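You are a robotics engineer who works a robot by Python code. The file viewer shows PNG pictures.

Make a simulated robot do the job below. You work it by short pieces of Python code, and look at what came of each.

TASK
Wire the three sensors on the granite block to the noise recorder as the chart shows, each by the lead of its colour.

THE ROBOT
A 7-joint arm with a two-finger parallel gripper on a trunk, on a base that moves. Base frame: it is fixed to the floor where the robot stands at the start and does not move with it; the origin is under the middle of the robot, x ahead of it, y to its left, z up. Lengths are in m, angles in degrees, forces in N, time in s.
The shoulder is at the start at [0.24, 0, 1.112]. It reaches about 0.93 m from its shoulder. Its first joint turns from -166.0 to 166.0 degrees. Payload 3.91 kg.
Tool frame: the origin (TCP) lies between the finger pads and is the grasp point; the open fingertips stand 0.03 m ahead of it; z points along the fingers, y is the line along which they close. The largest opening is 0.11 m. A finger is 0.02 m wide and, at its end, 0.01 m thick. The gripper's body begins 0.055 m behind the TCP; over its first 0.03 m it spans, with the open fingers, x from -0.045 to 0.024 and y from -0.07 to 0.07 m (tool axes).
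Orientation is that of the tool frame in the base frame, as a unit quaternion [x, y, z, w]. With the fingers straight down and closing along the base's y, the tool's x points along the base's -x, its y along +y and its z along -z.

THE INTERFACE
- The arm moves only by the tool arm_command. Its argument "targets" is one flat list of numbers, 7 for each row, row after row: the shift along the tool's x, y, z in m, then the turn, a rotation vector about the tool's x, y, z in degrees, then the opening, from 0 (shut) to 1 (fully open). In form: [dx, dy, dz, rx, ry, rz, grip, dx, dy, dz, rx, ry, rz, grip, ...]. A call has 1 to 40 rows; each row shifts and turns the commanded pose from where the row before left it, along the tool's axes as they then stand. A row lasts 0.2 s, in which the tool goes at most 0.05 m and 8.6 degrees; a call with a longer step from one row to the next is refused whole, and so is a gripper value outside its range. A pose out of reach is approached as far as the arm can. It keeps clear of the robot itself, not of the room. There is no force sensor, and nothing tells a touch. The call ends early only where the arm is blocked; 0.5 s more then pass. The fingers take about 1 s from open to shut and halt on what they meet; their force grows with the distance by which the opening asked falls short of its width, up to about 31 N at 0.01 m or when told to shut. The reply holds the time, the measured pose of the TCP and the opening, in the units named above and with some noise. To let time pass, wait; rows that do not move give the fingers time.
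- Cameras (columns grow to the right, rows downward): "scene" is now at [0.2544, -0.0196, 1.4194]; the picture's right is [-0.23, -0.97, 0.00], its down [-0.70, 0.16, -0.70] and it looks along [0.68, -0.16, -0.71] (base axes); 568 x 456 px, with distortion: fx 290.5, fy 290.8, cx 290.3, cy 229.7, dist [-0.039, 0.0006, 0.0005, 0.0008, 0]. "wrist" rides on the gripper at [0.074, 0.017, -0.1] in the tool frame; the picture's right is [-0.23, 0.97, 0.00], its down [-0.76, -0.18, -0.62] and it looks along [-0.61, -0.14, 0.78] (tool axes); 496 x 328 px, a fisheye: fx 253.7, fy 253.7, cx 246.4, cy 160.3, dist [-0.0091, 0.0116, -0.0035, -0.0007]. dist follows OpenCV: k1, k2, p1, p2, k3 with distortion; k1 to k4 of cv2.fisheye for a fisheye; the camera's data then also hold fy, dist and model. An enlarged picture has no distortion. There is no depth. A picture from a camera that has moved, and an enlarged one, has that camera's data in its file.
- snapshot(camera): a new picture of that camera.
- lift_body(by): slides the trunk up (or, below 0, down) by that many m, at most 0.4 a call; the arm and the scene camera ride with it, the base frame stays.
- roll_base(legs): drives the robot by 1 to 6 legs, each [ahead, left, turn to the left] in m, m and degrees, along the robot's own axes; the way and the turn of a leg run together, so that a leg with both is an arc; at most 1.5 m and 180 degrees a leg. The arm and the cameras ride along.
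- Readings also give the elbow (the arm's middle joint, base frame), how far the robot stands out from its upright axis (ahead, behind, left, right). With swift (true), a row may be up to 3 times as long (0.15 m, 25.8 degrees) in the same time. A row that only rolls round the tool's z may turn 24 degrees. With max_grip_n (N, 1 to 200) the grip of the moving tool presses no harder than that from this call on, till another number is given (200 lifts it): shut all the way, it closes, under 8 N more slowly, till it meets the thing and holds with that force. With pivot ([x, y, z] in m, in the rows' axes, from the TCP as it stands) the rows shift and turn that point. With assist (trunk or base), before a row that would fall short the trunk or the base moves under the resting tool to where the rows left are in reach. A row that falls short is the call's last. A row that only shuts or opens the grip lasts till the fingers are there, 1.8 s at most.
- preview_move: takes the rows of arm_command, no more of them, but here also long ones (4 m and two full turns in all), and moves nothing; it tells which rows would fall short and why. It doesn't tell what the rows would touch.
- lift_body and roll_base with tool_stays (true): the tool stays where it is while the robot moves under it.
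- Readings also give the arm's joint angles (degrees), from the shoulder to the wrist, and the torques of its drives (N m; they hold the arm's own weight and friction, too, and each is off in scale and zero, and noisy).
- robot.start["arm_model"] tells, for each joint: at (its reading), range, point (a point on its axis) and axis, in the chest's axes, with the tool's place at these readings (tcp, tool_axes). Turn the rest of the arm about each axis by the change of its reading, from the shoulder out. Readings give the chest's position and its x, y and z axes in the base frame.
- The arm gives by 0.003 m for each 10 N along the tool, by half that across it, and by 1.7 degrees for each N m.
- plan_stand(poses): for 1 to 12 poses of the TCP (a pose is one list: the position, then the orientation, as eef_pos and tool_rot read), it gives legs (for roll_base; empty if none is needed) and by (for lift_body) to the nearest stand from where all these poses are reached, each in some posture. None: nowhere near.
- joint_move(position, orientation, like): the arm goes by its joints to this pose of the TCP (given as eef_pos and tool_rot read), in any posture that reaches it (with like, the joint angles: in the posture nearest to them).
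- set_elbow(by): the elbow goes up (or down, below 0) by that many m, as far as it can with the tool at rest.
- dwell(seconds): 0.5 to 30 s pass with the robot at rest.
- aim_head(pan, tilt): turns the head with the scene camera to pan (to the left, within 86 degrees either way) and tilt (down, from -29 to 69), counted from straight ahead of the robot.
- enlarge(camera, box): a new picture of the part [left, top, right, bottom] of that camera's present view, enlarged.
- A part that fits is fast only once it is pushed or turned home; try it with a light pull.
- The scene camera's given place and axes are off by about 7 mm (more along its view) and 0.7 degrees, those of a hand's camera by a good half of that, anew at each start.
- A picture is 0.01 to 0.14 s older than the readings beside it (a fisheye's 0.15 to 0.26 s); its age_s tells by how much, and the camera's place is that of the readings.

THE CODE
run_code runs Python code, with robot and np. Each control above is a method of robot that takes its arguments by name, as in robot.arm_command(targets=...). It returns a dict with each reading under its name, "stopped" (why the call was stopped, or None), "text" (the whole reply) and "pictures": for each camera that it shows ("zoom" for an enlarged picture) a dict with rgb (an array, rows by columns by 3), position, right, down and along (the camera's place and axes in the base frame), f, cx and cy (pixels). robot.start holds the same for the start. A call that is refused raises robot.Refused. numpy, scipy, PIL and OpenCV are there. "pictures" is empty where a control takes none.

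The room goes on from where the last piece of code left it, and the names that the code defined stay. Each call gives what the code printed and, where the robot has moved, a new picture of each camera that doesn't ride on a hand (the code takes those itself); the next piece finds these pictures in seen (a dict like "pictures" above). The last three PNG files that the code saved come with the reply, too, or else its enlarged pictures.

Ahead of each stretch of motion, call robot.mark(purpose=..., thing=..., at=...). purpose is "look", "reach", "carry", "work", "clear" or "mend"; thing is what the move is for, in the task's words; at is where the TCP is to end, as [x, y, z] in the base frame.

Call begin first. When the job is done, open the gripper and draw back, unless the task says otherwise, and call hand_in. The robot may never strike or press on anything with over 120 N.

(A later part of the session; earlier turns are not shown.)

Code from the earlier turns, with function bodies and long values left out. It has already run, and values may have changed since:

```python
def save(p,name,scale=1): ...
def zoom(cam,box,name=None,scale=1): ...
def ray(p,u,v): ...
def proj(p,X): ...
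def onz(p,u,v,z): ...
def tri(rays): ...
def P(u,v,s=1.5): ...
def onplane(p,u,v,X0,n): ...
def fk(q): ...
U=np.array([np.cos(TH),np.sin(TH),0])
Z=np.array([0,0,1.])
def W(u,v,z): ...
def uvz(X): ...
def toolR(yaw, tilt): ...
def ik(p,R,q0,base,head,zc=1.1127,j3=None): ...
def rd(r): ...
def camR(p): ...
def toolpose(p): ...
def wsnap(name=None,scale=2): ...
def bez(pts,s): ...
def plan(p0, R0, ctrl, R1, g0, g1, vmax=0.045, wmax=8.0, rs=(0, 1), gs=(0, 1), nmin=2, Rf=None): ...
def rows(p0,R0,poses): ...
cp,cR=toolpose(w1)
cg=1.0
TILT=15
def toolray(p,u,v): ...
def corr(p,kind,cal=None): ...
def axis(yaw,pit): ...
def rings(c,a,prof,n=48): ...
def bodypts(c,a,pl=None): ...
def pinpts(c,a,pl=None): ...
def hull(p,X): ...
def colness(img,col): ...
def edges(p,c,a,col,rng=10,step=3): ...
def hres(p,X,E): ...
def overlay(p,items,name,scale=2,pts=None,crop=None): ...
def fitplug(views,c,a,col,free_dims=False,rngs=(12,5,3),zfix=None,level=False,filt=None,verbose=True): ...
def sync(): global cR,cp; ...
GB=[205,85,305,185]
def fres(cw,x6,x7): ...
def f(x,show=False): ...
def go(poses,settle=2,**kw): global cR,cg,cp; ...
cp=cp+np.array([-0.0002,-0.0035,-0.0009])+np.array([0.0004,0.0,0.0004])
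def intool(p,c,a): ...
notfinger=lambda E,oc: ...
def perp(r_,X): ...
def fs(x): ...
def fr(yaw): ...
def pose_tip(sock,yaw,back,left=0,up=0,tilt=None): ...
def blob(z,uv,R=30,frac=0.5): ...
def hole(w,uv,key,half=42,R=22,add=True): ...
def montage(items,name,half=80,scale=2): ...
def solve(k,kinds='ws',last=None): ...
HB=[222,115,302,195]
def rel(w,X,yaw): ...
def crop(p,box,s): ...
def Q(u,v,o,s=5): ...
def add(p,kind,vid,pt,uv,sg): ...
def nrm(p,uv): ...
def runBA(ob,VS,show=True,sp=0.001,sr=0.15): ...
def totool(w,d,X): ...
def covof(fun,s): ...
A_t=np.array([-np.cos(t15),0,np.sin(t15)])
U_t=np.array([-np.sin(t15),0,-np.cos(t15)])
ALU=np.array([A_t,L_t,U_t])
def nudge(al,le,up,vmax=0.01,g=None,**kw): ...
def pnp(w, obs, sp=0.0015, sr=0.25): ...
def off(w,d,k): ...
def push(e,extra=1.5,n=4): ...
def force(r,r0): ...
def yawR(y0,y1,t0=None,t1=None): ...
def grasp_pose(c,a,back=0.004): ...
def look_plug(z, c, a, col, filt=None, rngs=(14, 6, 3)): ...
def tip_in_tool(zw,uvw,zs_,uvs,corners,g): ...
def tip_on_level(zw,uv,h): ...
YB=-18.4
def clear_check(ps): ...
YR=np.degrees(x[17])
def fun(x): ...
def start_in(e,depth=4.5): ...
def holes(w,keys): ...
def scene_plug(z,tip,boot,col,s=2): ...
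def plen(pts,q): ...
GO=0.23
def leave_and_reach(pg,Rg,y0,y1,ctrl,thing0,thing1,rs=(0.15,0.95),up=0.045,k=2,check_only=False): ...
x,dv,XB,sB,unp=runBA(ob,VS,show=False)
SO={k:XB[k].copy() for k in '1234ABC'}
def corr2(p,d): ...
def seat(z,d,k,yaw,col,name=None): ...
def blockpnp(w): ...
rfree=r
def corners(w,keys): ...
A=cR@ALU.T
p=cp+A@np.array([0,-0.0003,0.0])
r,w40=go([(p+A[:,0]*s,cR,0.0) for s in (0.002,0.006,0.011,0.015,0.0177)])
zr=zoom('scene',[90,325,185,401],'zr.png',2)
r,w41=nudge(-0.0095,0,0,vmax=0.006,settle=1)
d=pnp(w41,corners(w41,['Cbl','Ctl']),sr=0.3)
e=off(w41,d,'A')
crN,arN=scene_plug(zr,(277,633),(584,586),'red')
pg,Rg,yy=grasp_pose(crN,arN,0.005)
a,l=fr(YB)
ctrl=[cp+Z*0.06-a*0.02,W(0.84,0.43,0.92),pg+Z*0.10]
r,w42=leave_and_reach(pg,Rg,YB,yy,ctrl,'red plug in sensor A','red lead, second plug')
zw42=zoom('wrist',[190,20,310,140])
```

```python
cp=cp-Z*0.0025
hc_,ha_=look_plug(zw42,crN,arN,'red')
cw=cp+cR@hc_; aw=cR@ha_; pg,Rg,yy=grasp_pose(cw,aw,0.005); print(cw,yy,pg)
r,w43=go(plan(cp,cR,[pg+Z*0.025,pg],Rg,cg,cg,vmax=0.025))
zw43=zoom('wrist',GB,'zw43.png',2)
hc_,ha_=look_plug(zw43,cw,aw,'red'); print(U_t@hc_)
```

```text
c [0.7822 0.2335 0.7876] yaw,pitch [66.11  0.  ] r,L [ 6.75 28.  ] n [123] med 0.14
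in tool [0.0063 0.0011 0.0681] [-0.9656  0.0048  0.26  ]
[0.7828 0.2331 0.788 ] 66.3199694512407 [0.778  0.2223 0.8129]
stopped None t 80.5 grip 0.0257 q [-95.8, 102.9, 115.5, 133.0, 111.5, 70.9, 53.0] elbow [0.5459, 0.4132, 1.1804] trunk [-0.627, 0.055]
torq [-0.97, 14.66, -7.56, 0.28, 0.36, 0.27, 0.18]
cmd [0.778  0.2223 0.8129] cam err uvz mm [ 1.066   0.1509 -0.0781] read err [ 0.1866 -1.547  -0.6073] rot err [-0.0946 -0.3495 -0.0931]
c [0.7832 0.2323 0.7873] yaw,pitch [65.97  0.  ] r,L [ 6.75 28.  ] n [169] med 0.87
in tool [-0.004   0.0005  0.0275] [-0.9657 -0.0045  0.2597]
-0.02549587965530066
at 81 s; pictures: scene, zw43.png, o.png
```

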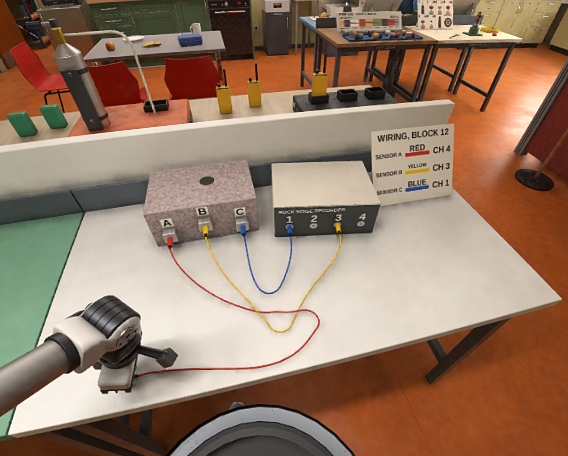

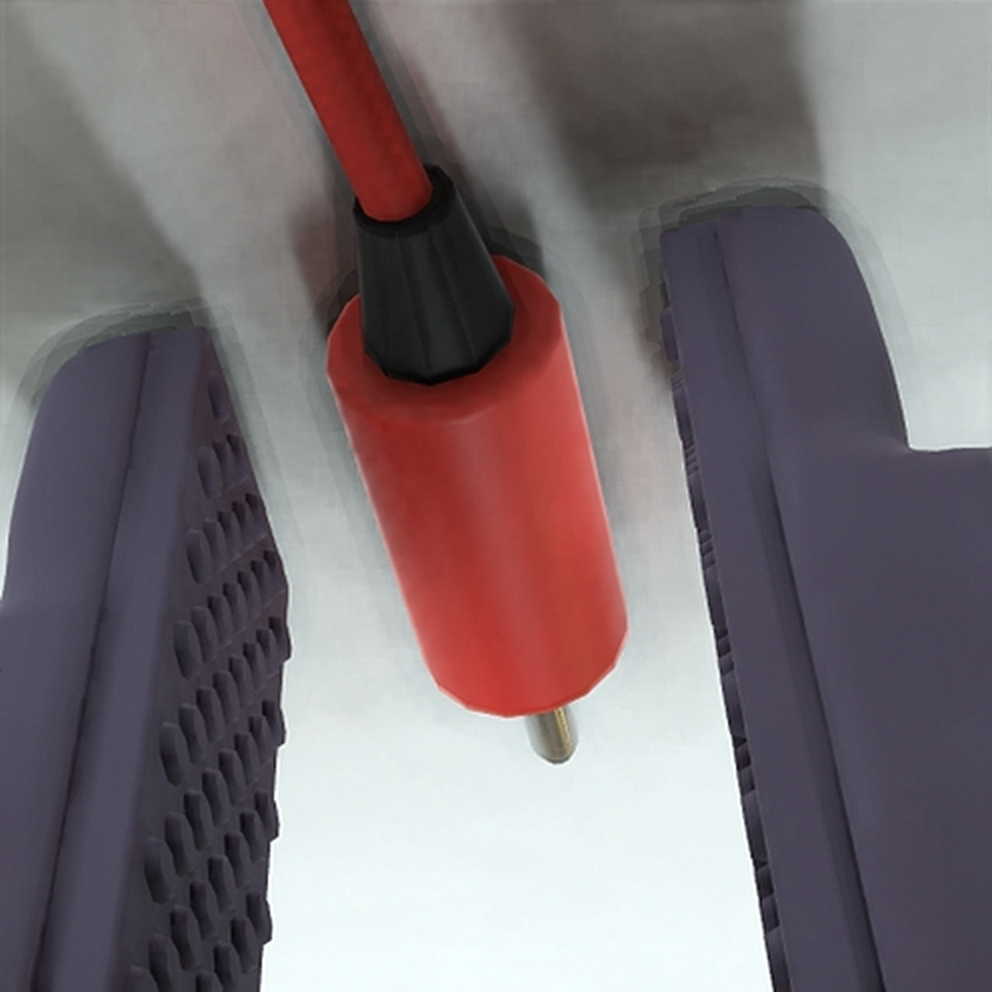

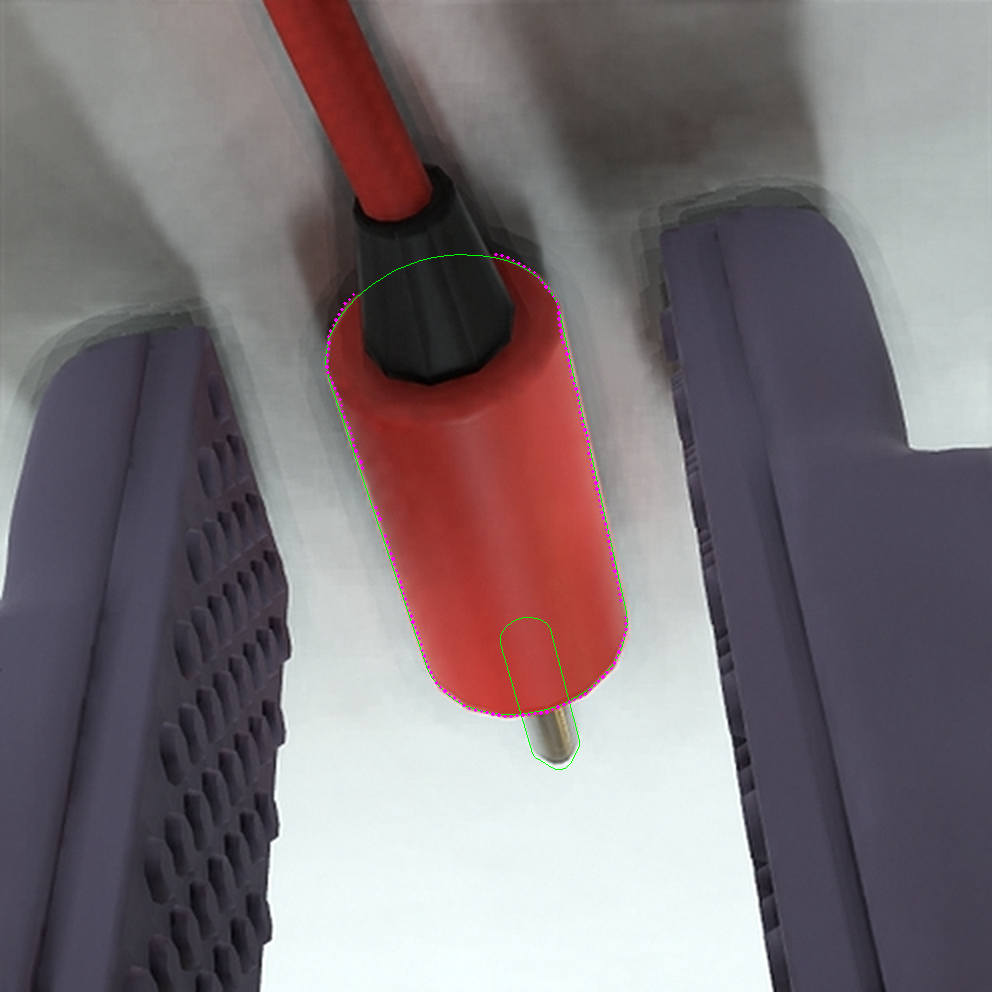

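```python
hlev=-0.0259
r,w44=go([(cp,cR,0.0)],settle=1)
zw44=zoom('wrist',GB,'zw44.png',2)
assert 0.0115<r['grip_width']<0.0135
htip=tip_on_level(zw44,P(546,745,2),hlev)+A_t*0.0015
BIAS=W(-0.0007,0.0005,0.0015)
p1,R1=pose_tip(SO['4'],YR,0.006,0.0005,0.0); p1=p1+BIAS
a,l=fr(YR)
ps=plan(cp,cR,[cp+Z*0.13+U*0.04,W(0.82,0.33,1.03),W(0.78,0.0,1.03),W(0.78,-0.14,0.90),p1-a*0.06,p1],R1,0,0,vmax=0.038,wmax=8.3,rs=(0.08,0.7),Rf=yawR(yy,YR))
clear_check(ps); t=robot.preview_move(targets=rows(cp,cR,ps))['text']; print(len(ps),t)
q=np.array(r['joint angles'])
for p,R,g in ps[::2]:
    q,er=ik(p,R,q,np.array([0.206,0.154,0]),-19.06,j3=108); b=uvz(p+R@(htip-A_t*0.053)); print(b.round(3),round(np.linalg.norm(b-[0.73,0.09,0.785]),3),q.round(0),round(er,3))
```

```text
stopped None t 81.5 grip 0.0125 q [-95.8, 102.9, 115.4, 132.9, 111.5, 70.9, 53.0] elbow [0.5459, 0.4132, 1.1804] trunk [-0.627, 0.055]
torq [-0.68, 14.2, -7.28, -0.12, 0.41, 0.3, 0.13]
cmd [0.778  0.2223 0.8129] cam err uvz mm [1.4264 0.054  0.0199] read err [ 0.6298 -1.6066 -0.4073] rot err [-0.1003 -0.3558 -0.0939]
clearance mm [284, 273, 256, 239, 225, 213, 197, 183, 171, 160, 151, 143, 138, 132, 125, 120, 116, 112, 101, 81, 52, 28, 17]
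23 every row is in reach
[0.668 0.448 0.801] 0.363 [-99.  95. 108. 133. 112.  81.  58.] 0.0
[0.694 0.427 0.858] 0.347 [-91. 115. 108. 133.  96.  68.  56.] 0.0
[0.72  0.379 0.905] 0.313 [-86. 124. 103. 134.  87.  64.  65.] 0.004
[0.741 0.316 0.933] 0.27 [-79. 124.  97. 134.  84.  67.  69.] 0.01
[0.755 0.246 0.948] 0.227 [-70. 124.  94. 134.  82.  69.  70.] 0.013
[0.765 0.175 0.952] 0.191 [-58. 124.  94. 132.  81.  70.  71.] 0.013
[0.772 0.104 0.947] 0.168 [-45. 124.  97. 128.  81.  68.  73.] 0.01
[0.779 0.034 0.933] 0.166 [-32. 124. 102. 123.  82.  65.  78.] 0.005
[ 0.788 -0.033  0.909] 0.184 [-20. 121. 108. 116.  84.  62.  85.] 0.0
[ 0.806 -0.093  0.875] 0.218 [-12. 110. 108. 107.  91.  66.  95.] 0.0
[ 0.849 -0.135  0.834] 0.259 [ -5. 100. 108.  93.  96.  68. 100.] 0.0
[ 0.884 -0.142  0.826] 0.281 [ -3.  98. 108.  84.  95.  68. 106.] 0.0
at 82 s; pictures: scene, zw44.png
```

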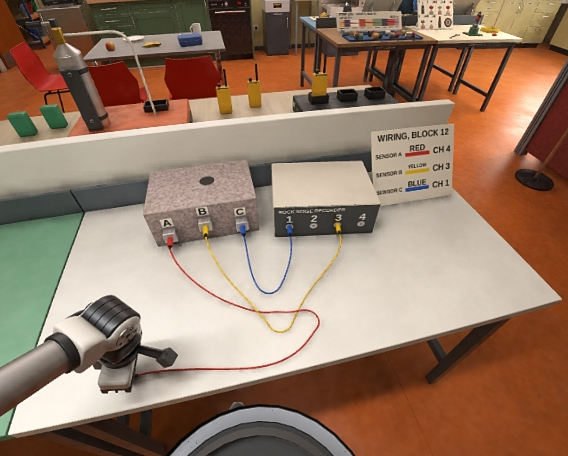

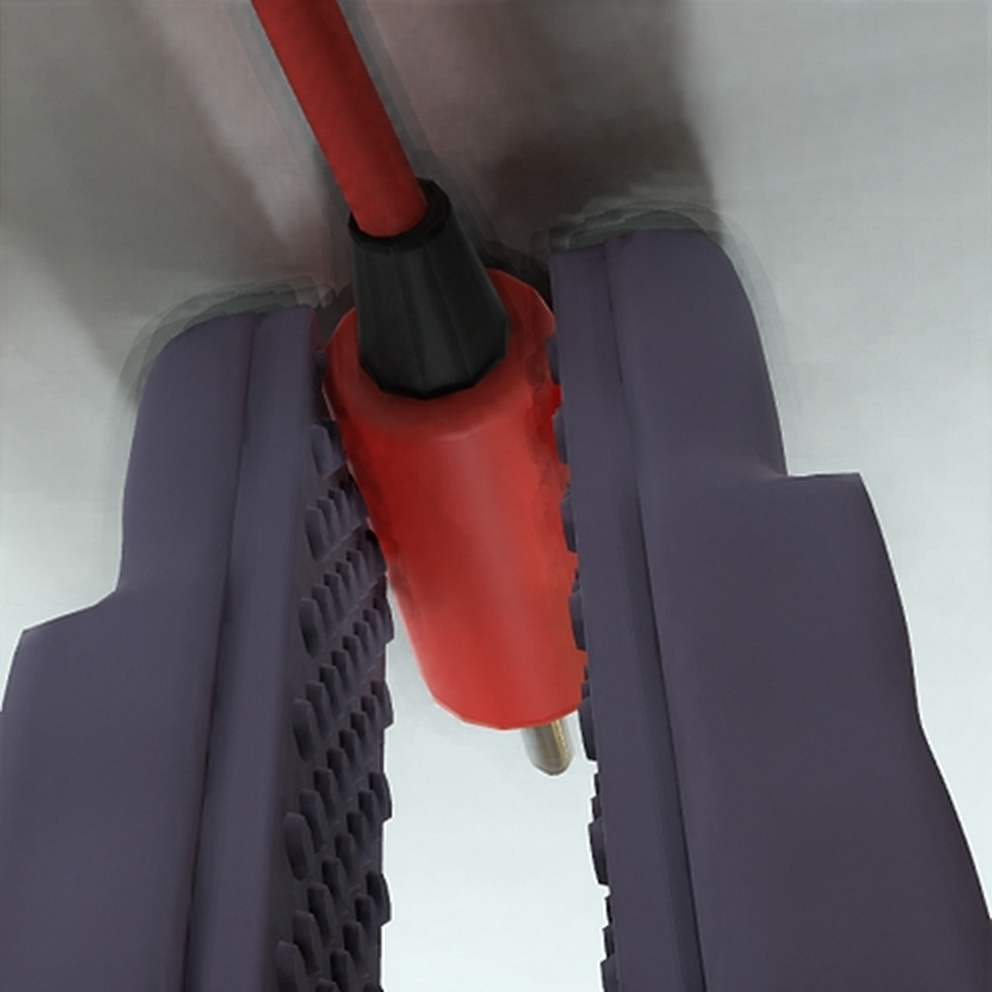

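```python
hlev=-0.0256
htip=tip_on_level(zw44,P(550,755,2),hlev)+A_t*0.0015
p1,R1=pose_tip(SO['4'],YR,0.006,0.0005,0.0); p1=p1+BIAS
ps=plan(cp,cR,[cp+Z*0.13+U*0.04,W(0.82,0.33,1.03),W(0.78,0.0,1.03),W(0.78,-0.14,0.90),p1-a*0.06,p1],R1,0,0,vmax=0.038,wmax=8.3,rs=(0.08,0.7),Rf=yawR(yy,YR))
robot.mark(purpose='carry',thing='red lead, second plug to CH 4',at=[float(x) for x in pose_tip(SO['4'],YR,-0.014)[0]])
r,w45=go(ps); save(w45,'w45.png',2); rfree=r
zw45=zoom('wrist',HB,'zw45.png',2)
zg45=zoom('wrist',GB,'zg45.png',2)
```

```text
stopped None t 86.7 grip 0.0125 q [-4.5, 93.6, 102.9, 84.8, 99.9, 72.7, 106.5] elbow [0.7751, -0.0486, 1.129] trunk [-0.627, 0.055]
torq [-0.98, 20.97, -9.54, -1.44, 0.48, -0.14, 0.1]
cmd [ 0.8022 -0.4267  0.8517] cam err uvz mm [ 1.0532 -0.0062  4.0243] read err [ 1.1517 -0.4581  3.9389] rot err [-0.1602 -0.2116 -0.144 ]
at 87 s; pictures: scene, w45.png, zw45.png, zg45.png
```

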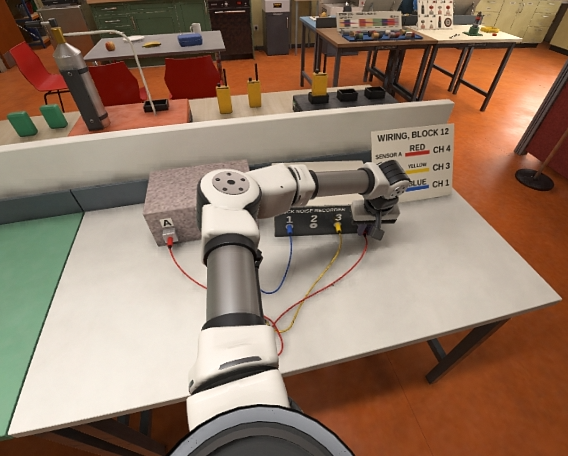

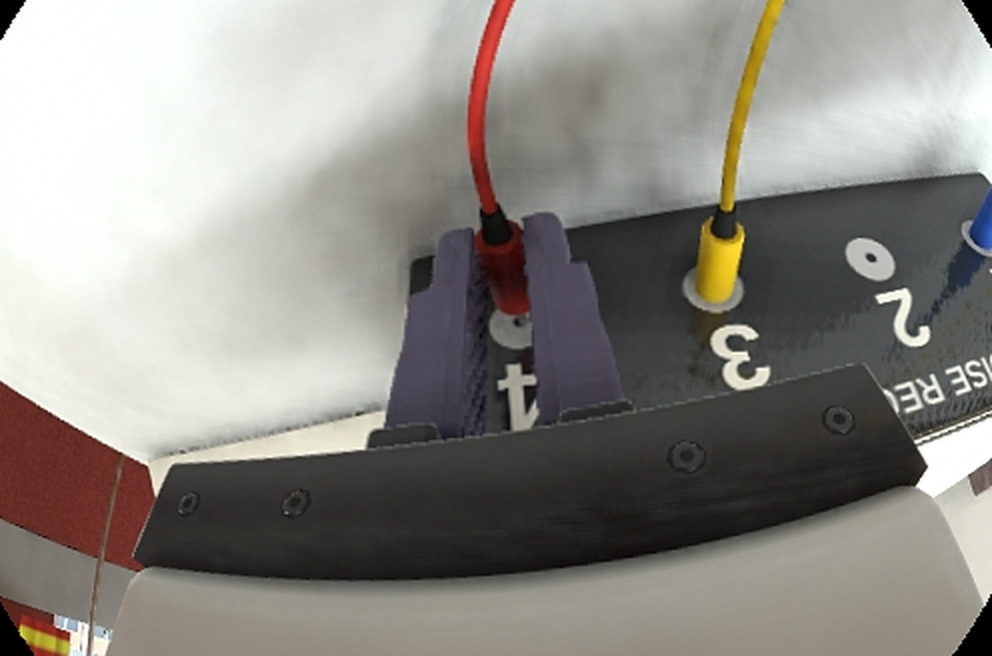

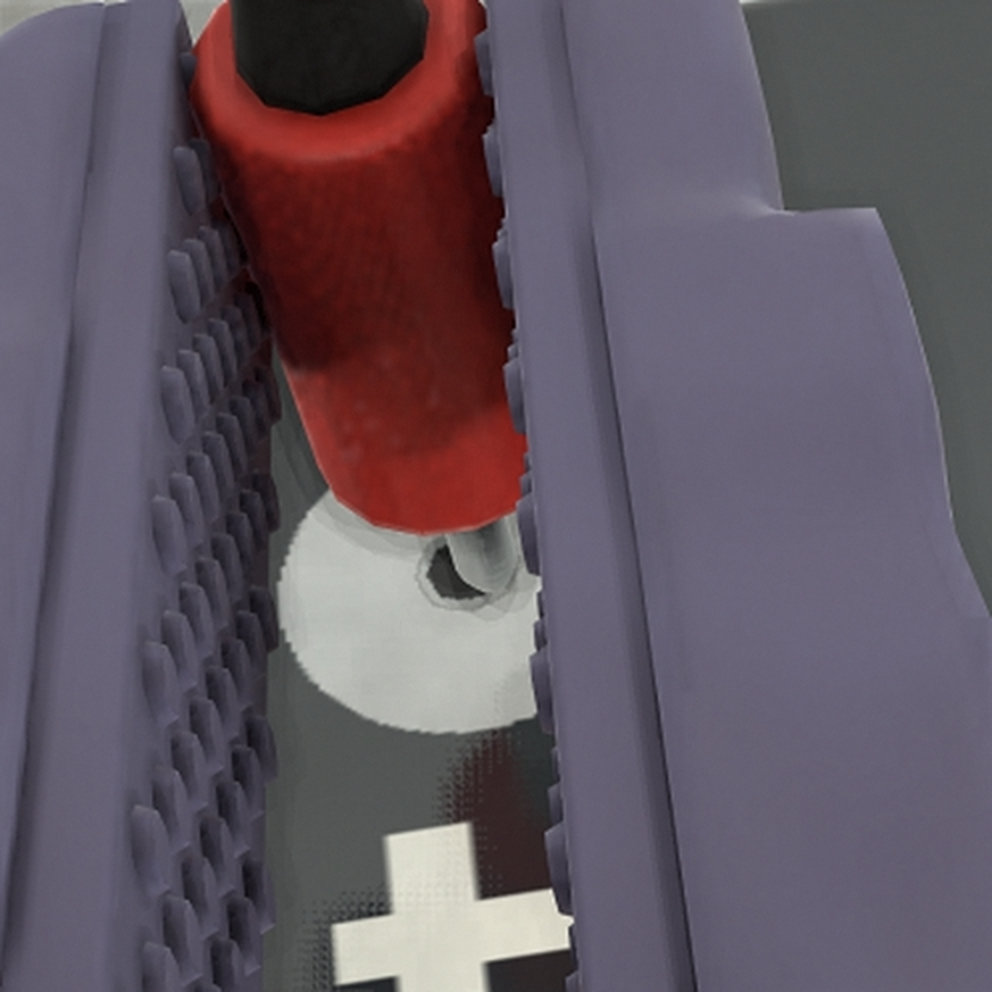

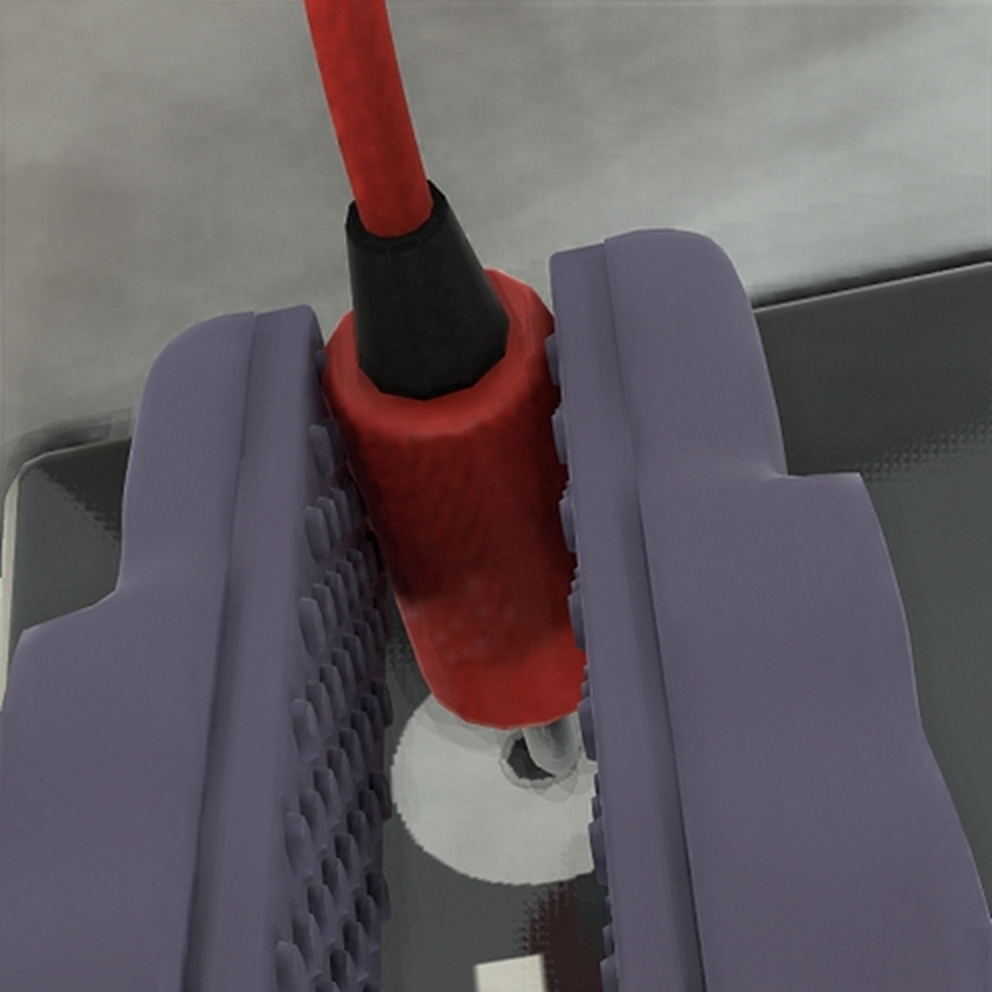

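```python
htip=tip_on_level(zg45,P(550,755,2),hlev)+A_t*0.0015
o45=holes(w45,'2')+[(zw45,P(466,565,2),SO['4'],1.0)]
d45=pnp(w45,o45); e=off(w45,d45,'4')
d45b=pnp(w45,o45+[(zg45,P(20,460,2),XB['RB'],8),(w45,P(981,173,2),XB['LB'],1.5)]); e=off(w45,d45b,'4')
z3=zoom('wrist',[320,90,400,170]); seat(z3,d45,'3',YR,'yellow','o.png')
```

```text
2 guess [196. 270.] found [192.8 270.7] axes [ 7.4 13.6] f 709.0
pnp [ 0.28  0.4  -0.15] [ 0.02 -0.    0.03] res [0. 0.]
hole - tip (ahead,left,up) mm [ 5.5519 -1.5145 -5.5593]
pnp [ 0.27  0.47 -0.1 ] [0.01 0.01 0.02] res [0.1 0.1 0.8 0.3]
hole - tip (ahead,left,up) mm [ 5.6064 -1.5099 -5.6005]
3 gap to face mm -1.39 side 0.09 yaw -28.5 156
at 87 s; pictures: o.png
```

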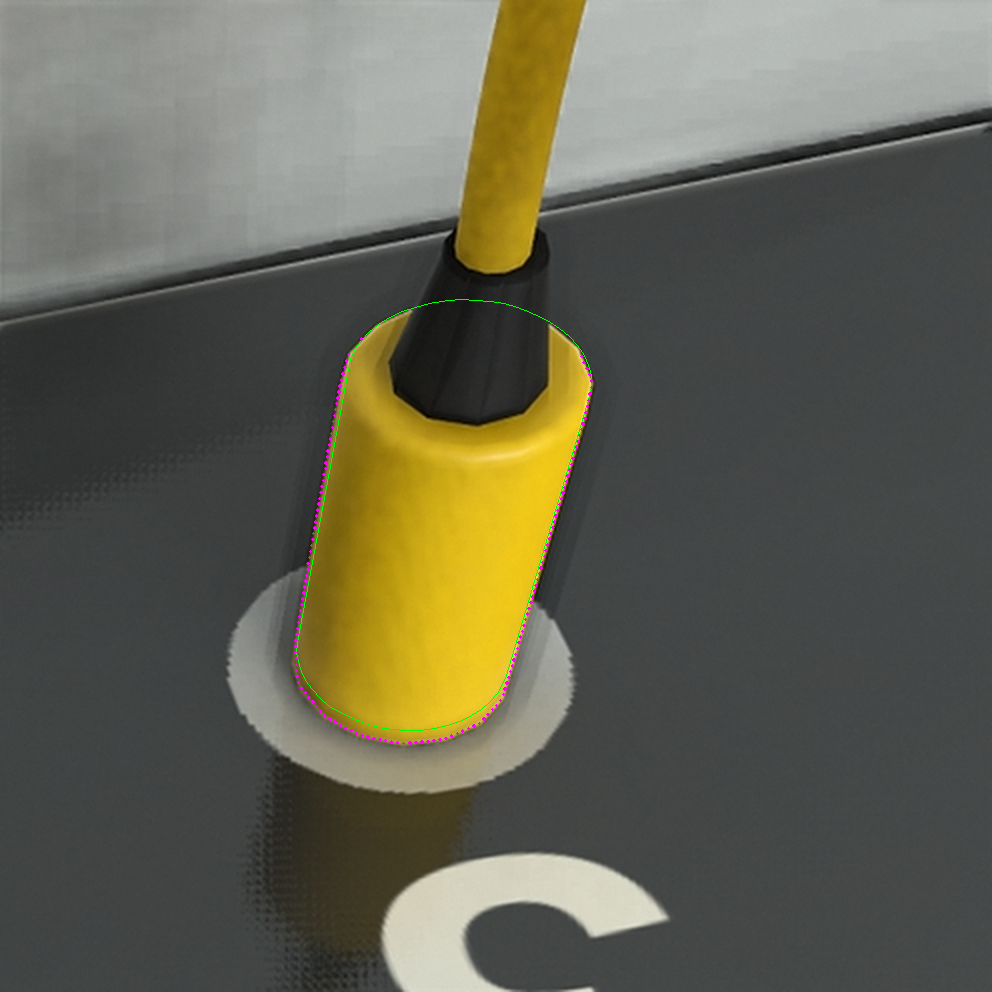

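```python
r,w46=nudge(0.0025,-0.0015,-0.0056,vmax=0.005); rfree=r
zw46=zoom('wrist',HB,'zw46.png',2)
o46=holes(w46,'2')
```

```text
stopped None t 87.6 grip 0.0125 q [-3.9, 93.1, 103.3, 84.0, 100.2, 72.2, 106.6] elbow [0.7714, -0.0491, 1.1227] trunk [-0.627, 0.055]
torq [-0.92, 21.2, -9.64, -1.17, 0.51, -0.05, 0.11]
cmd [ 0.8036 -0.4292  0.8461] cam err uvz mm [-0.3476  0.858   3.3262] read err [-0.4985 -1.1119  2.7389] rot err [-0.0718 -0.1357 -0.1169]
2 guess [195. 266.] found [198.4 265.4] axes [ 7.5 13.9] f 690.7
at 88 s; pictures: scene, zw46.png
```

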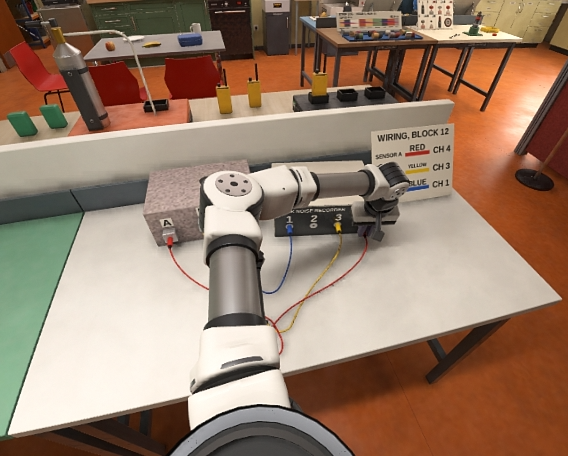

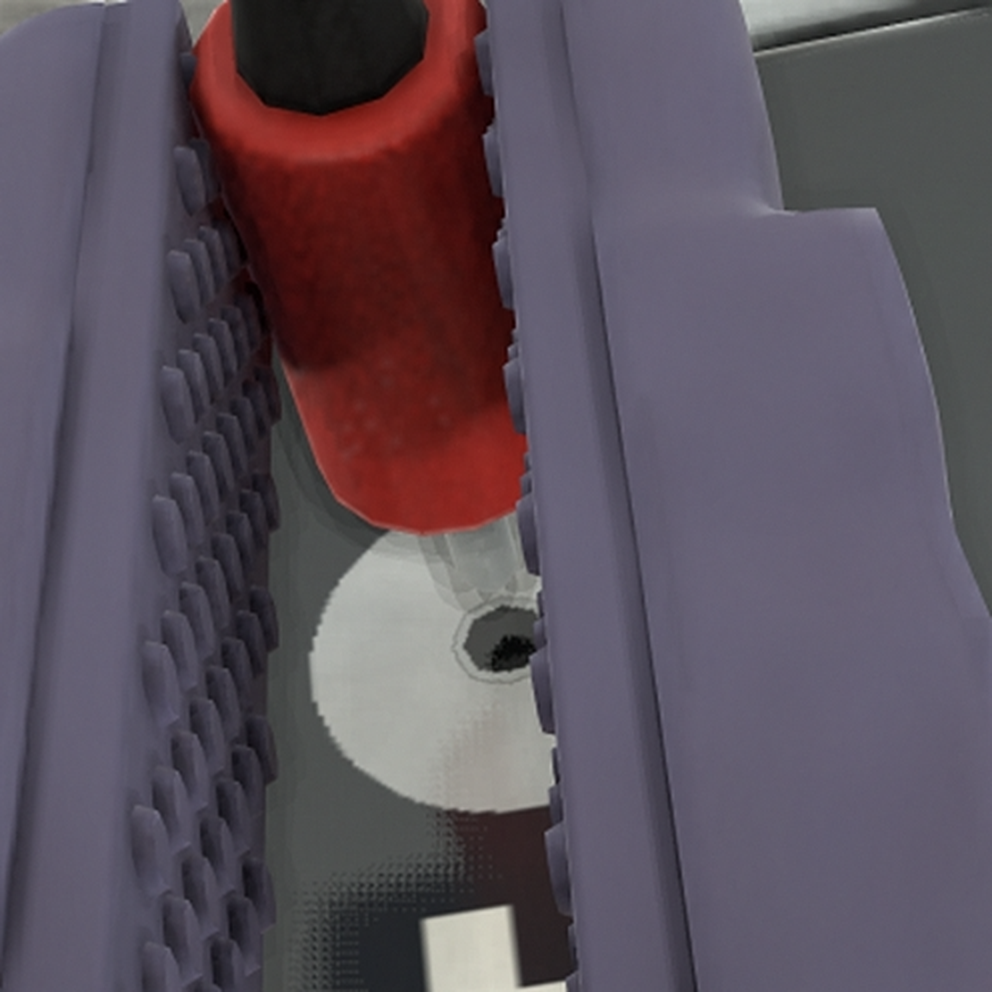

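```python
d=pnp(w46,o46+[(zw46,P(505,639,2),SO['4'],0.8)]); e=off(w46,d,'4')
assert abs(e[1])<1.5 and abs(e[2])<1.8 and 1<e[0]<7
robot.mark(purpose='work',thing='red plug into CH 4',at=[float(v) for v in cp+cR@A_t*0.019])
r,w47=start_in(e); force(r,rfree)
zw47=zoom('wrist',HB,'zw47.png',2)
d=pnp(w47,holes(w47,'2')); e=off(w47,d,'4')
```

```text
pnp [ 0.13 -0.38 -0.2 ] [-0.    0.   -0.05] res [0.1 0. ]
hole - tip (ahead,left,up) mm [4.4158 0.3265 0.8474]
stopped None t 88.7 grip 0.0125 q [-3.5, 92.9, 103.1, 82.1, 99.7, 72.2, 108.2] elbow [0.769, -0.0548, 1.1225] trunk [-0.627, 0.055]
torq [-1.66, 21.4, -9.05, -2.62, 1.23, -0.22, 0.12]
cmd [ 0.8116 -0.4332  0.8469] cam err uvz mm [-1.6357  0.252   3.7823] read err [-2.2963  1.1198  3.5915] rot err [-0.0339 -0.0944 -0.1921]
push force (ahead,left,up) N [ 4.   0.1 -1.7]
2 guess [192. 273.] found [190.8 271.9] axes [ 7.3 13.7] f 656.3
pnp [0.07 0.05 0.15] [ 0.01 -0.02  0.  ] res [0.]
hole - tip (ahead,left,up) mm [-3.0947  0.3398 -0.7668]
at 89 s; pictures: scene, zw47.png
```

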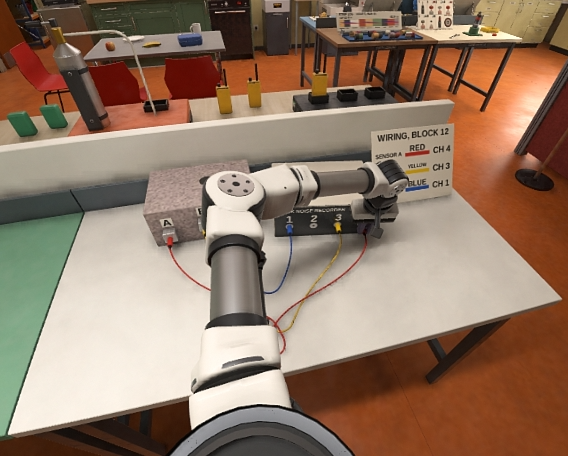

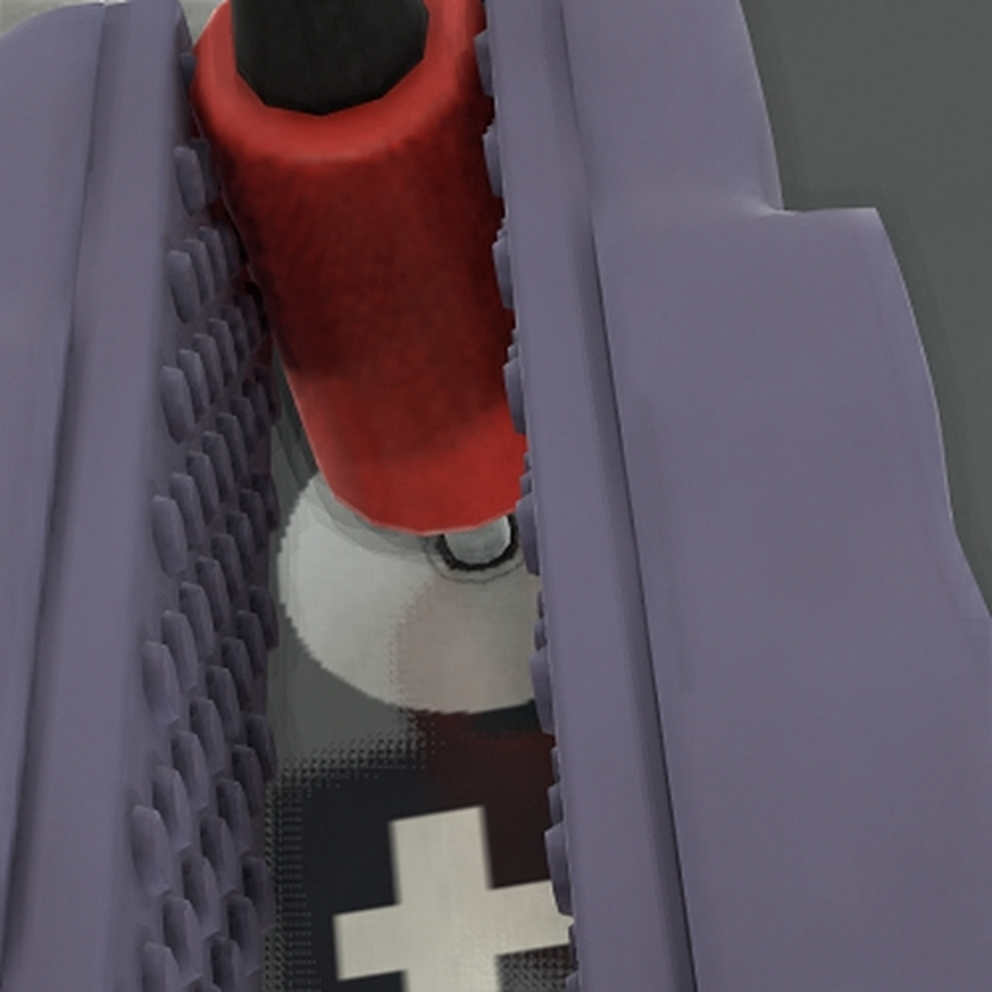

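```python
A=cR@ALU.T; p=cp+A@np.array([0,0,-0.0003])
r,w48=go([(p+A[:,0]*s,cR,0.0) for s in (0.002,0.006,0.010,0.0135,0.0157)]); force(r,rfree)
zw48=zoom('wrist',HB,'zw48.png',2)
d=pnp(w48,holes(w48,'2')); e=off(w48,d,'4')
```

```text
stopped None t 90.2 grip 0.0125 q [-2.1, 92.5, 103.0, 78.3, 98.3, 72.8, 110.8] elbow [0.7657, -0.0609, 1.122] trunk [-0.627, 0.055]
torq [-2.94, 25.34, -10.74, -8.82, 5.4, -3.8, 0.21]
cmd [ 0.8254 -0.4407  0.8466] cam err uvz mm [-7.0902  1.6712  4.6594] read err [-6.0291 -0.859   5.3915] rot err [0.6688 0.5554 0.0438]
push force (ahead,left,up) N [28.3 -7.8 -5.2]
2 guess [190. 278.] found [193.8 274.6] axes [ 7.  13.8] f 624.4
pnp [ 0.26 -0.61  0.11] [-0.03 -0.02 -0.06] res [0.1]
hole - tip (ahead,left,up) mm [-13.2588   0.2387  -0.9239]
at 90 s; pictures: scene, zw48.png
```

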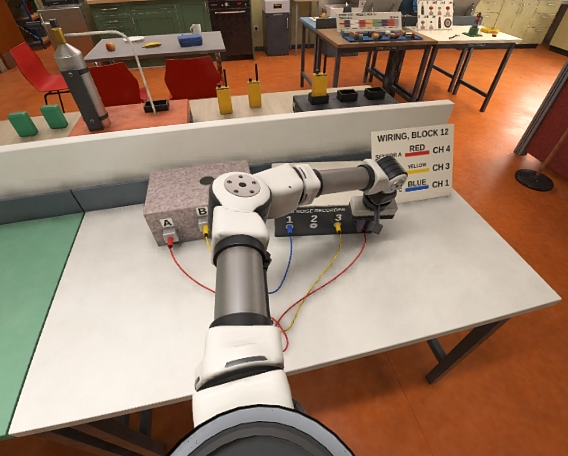

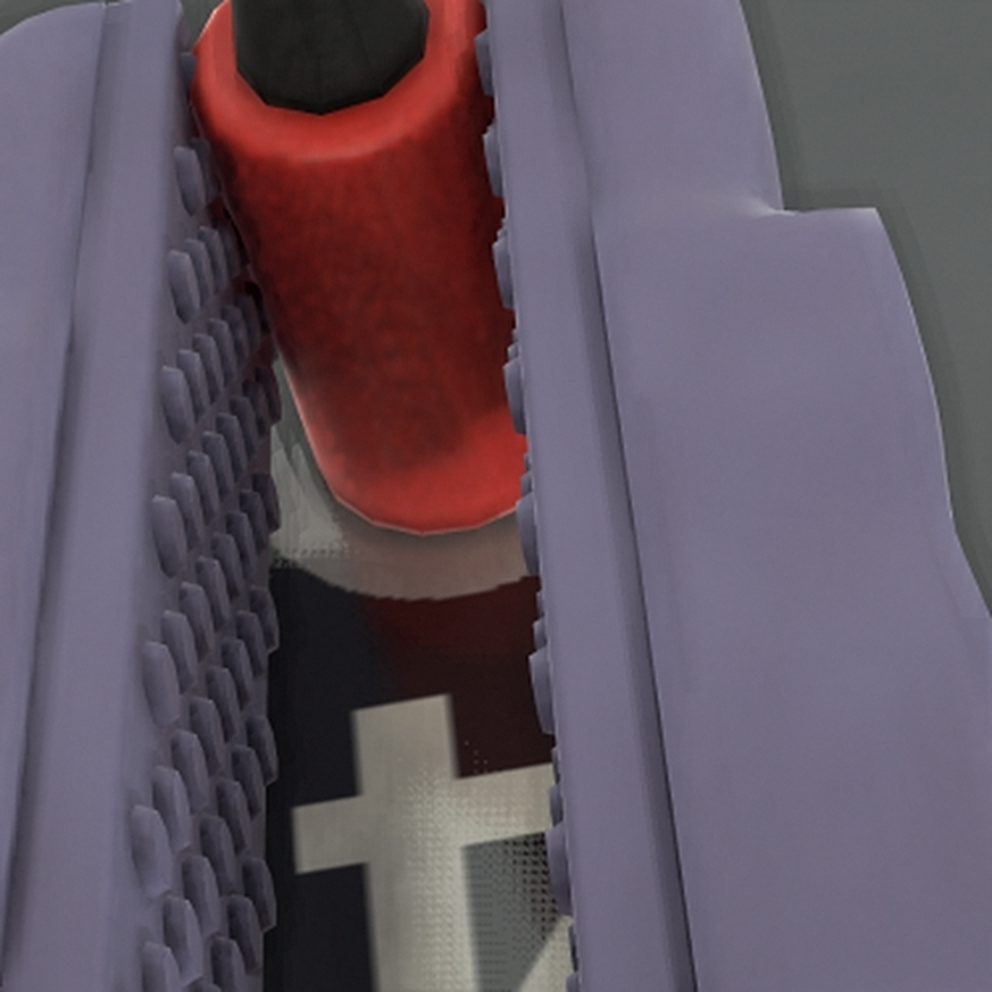

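```python
r,w49=nudge(-0.0092,0,0,vmax=0.006,settle=1); force(r,rfree)
zw49=zoom('wrist',HB,'zw49.png',1)
d=pnp(w49,holes(w49,'2')); e=off(w49,d,'4'); assert e[0]<-12.5
a,l=fr(YR); end=W(0.76,-0.12,1.02)
ps=plan(cp,cR,[cp+Z*0.08-a*0.015,end],toolR(-10,TILT),GO,0.8,vmax=0.04,rs=(0.3,1),gs=(0.35,1))
clear_check(ps); print(robot.preview_move(targets=rows(cp,cR,ps))['text'])
robot.mark(purpose='clear',thing='red plug in CH 4',at=[float(v) for v in end])
r,w50=go([(cp,cR,GO)]+ps); save(w50,'w50.png',2)
zall=zoom('scene',[140,180,400,388],'zall.png',2)
```

```text
stopped None t 90.9 grip 0.0125 q [-3.0, 93.1, 102.5, 80.4, 99.6, 72.6, 109.4] elbow [0.7666, -0.0579, 1.1177] trunk [-0.627, 0.055]
torq [1.12, 18.73, -8.53, -0.06, -0.63, 0.31, 0.11]
cmd [ 0.8173 -0.4363  0.8466] cam err uvz mm [ 1.5907 -1.2205  2.6088] read err [ 1.1293 -1.1738  3.6915] rot err [-0.2716 -0.2938  0.0019]
push force (ahead,left,up) N [-3.7 -0.3 -3. ]
2 guess [188. 278.] found [178. 272.] axes [ 6.8 13.5] f 607.8
pnp [0.63 0.61 1.39] [ 0.06 -0.14  0.03] res [0.1]
hole - tip (ahead,left,up) mm [-13.5373   0.1361  -0.7951]
clearance mm [15, 27, 48, 74, 101, 131, 152, 162]
every row is in reach
stopped None t 93.7 grip 0.0878 q [-9.9, 110.8, 87.7, 107.7, 83.9, 89.8, 72.9] elbow [0.7606, -0.0131, 1.2363] trunk [-0.622, 0.061]
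torq [-0.22, 15.27, -8.92, -4.04, 0.38, 0.31, 0.17]
cmd [ 0.6802 -0.3597  1.02  ] cam err uvz mm [-0.6541  1.0793  3.8016] read err [-1.0055  0.2978  3.    ] rot err [-0.3069  0.1295 -0.0892]
at 94 s; pictures: scene, zw49.png, w50.png, zall.png
```

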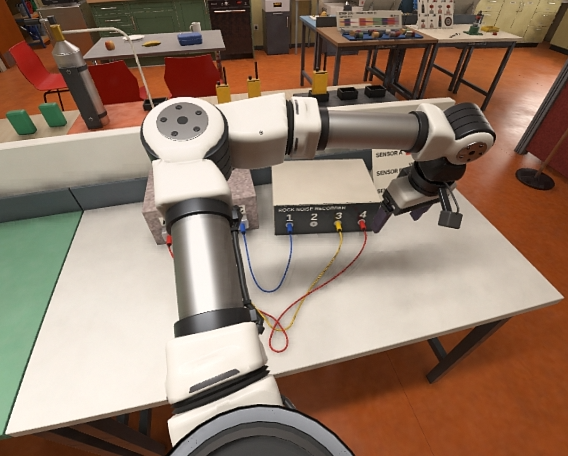

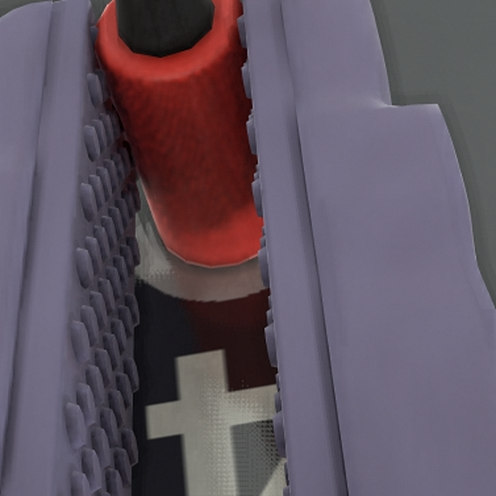

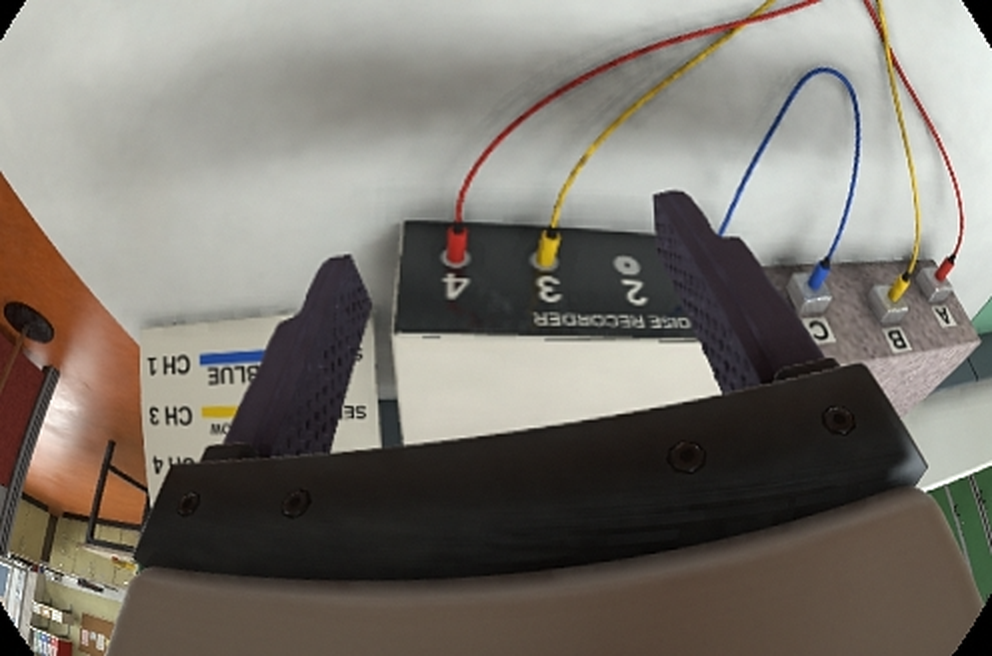

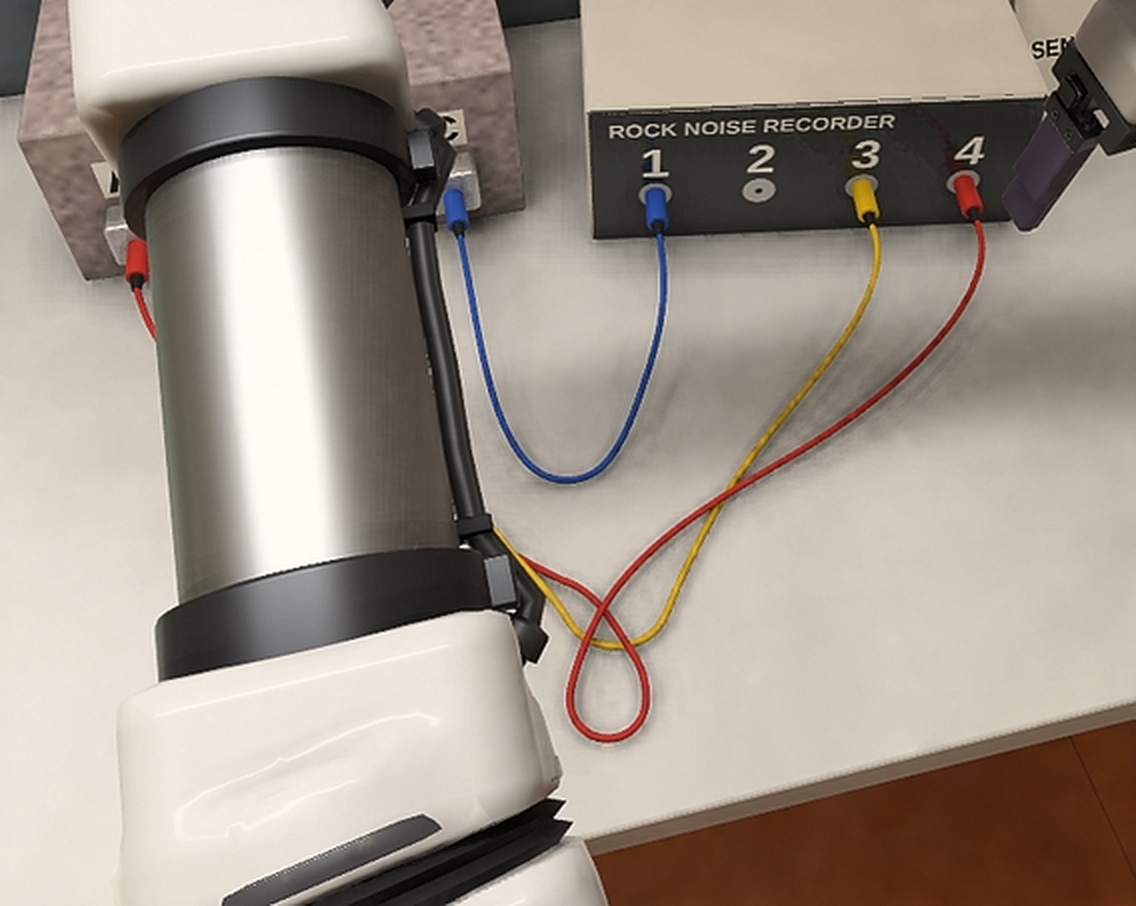

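```python
za=zoom('wrist',[390,110,490,190],'za.png',2)
zb_=zoom('scene',[275,190,375,250],'zb.png',2)
for k,col in (('1','blue'),('3','yellow'),('4','red')): seat(zb_,None,k,YR,col)
zc_=zoom('scene',[150,195,255,265])
for k,col in (('A','red'),('C','blue')): seat(zc_,None,k,YB,col)
g=proj(corr(zb_,'s'),[SO['2']])[0]; print('hole 2 expected',g,'found',blob(zb_,g,6)[0])
zd=zoom('wrist',[200,95,300,165],'zd.png',2)
```

```text
1 gap to face mm -1.19 side 0.03 yaw -29.1 43
3 gap to face mm -1.16 side 0.13 yaw -28.7 45
4 gap to face mm -1.28 side 0.2 yaw -28.6 45
A gap to face mm -0.43 side 0.34 yaw -15.6 45
C gap to face mm -0.96 side -0.08 yaw -18.4 41
hole 2 expected [218.4228 249.129 ] found [218.3522 249.0838]
at 94 s; pictures: za.png, zb.png, zd.png
```

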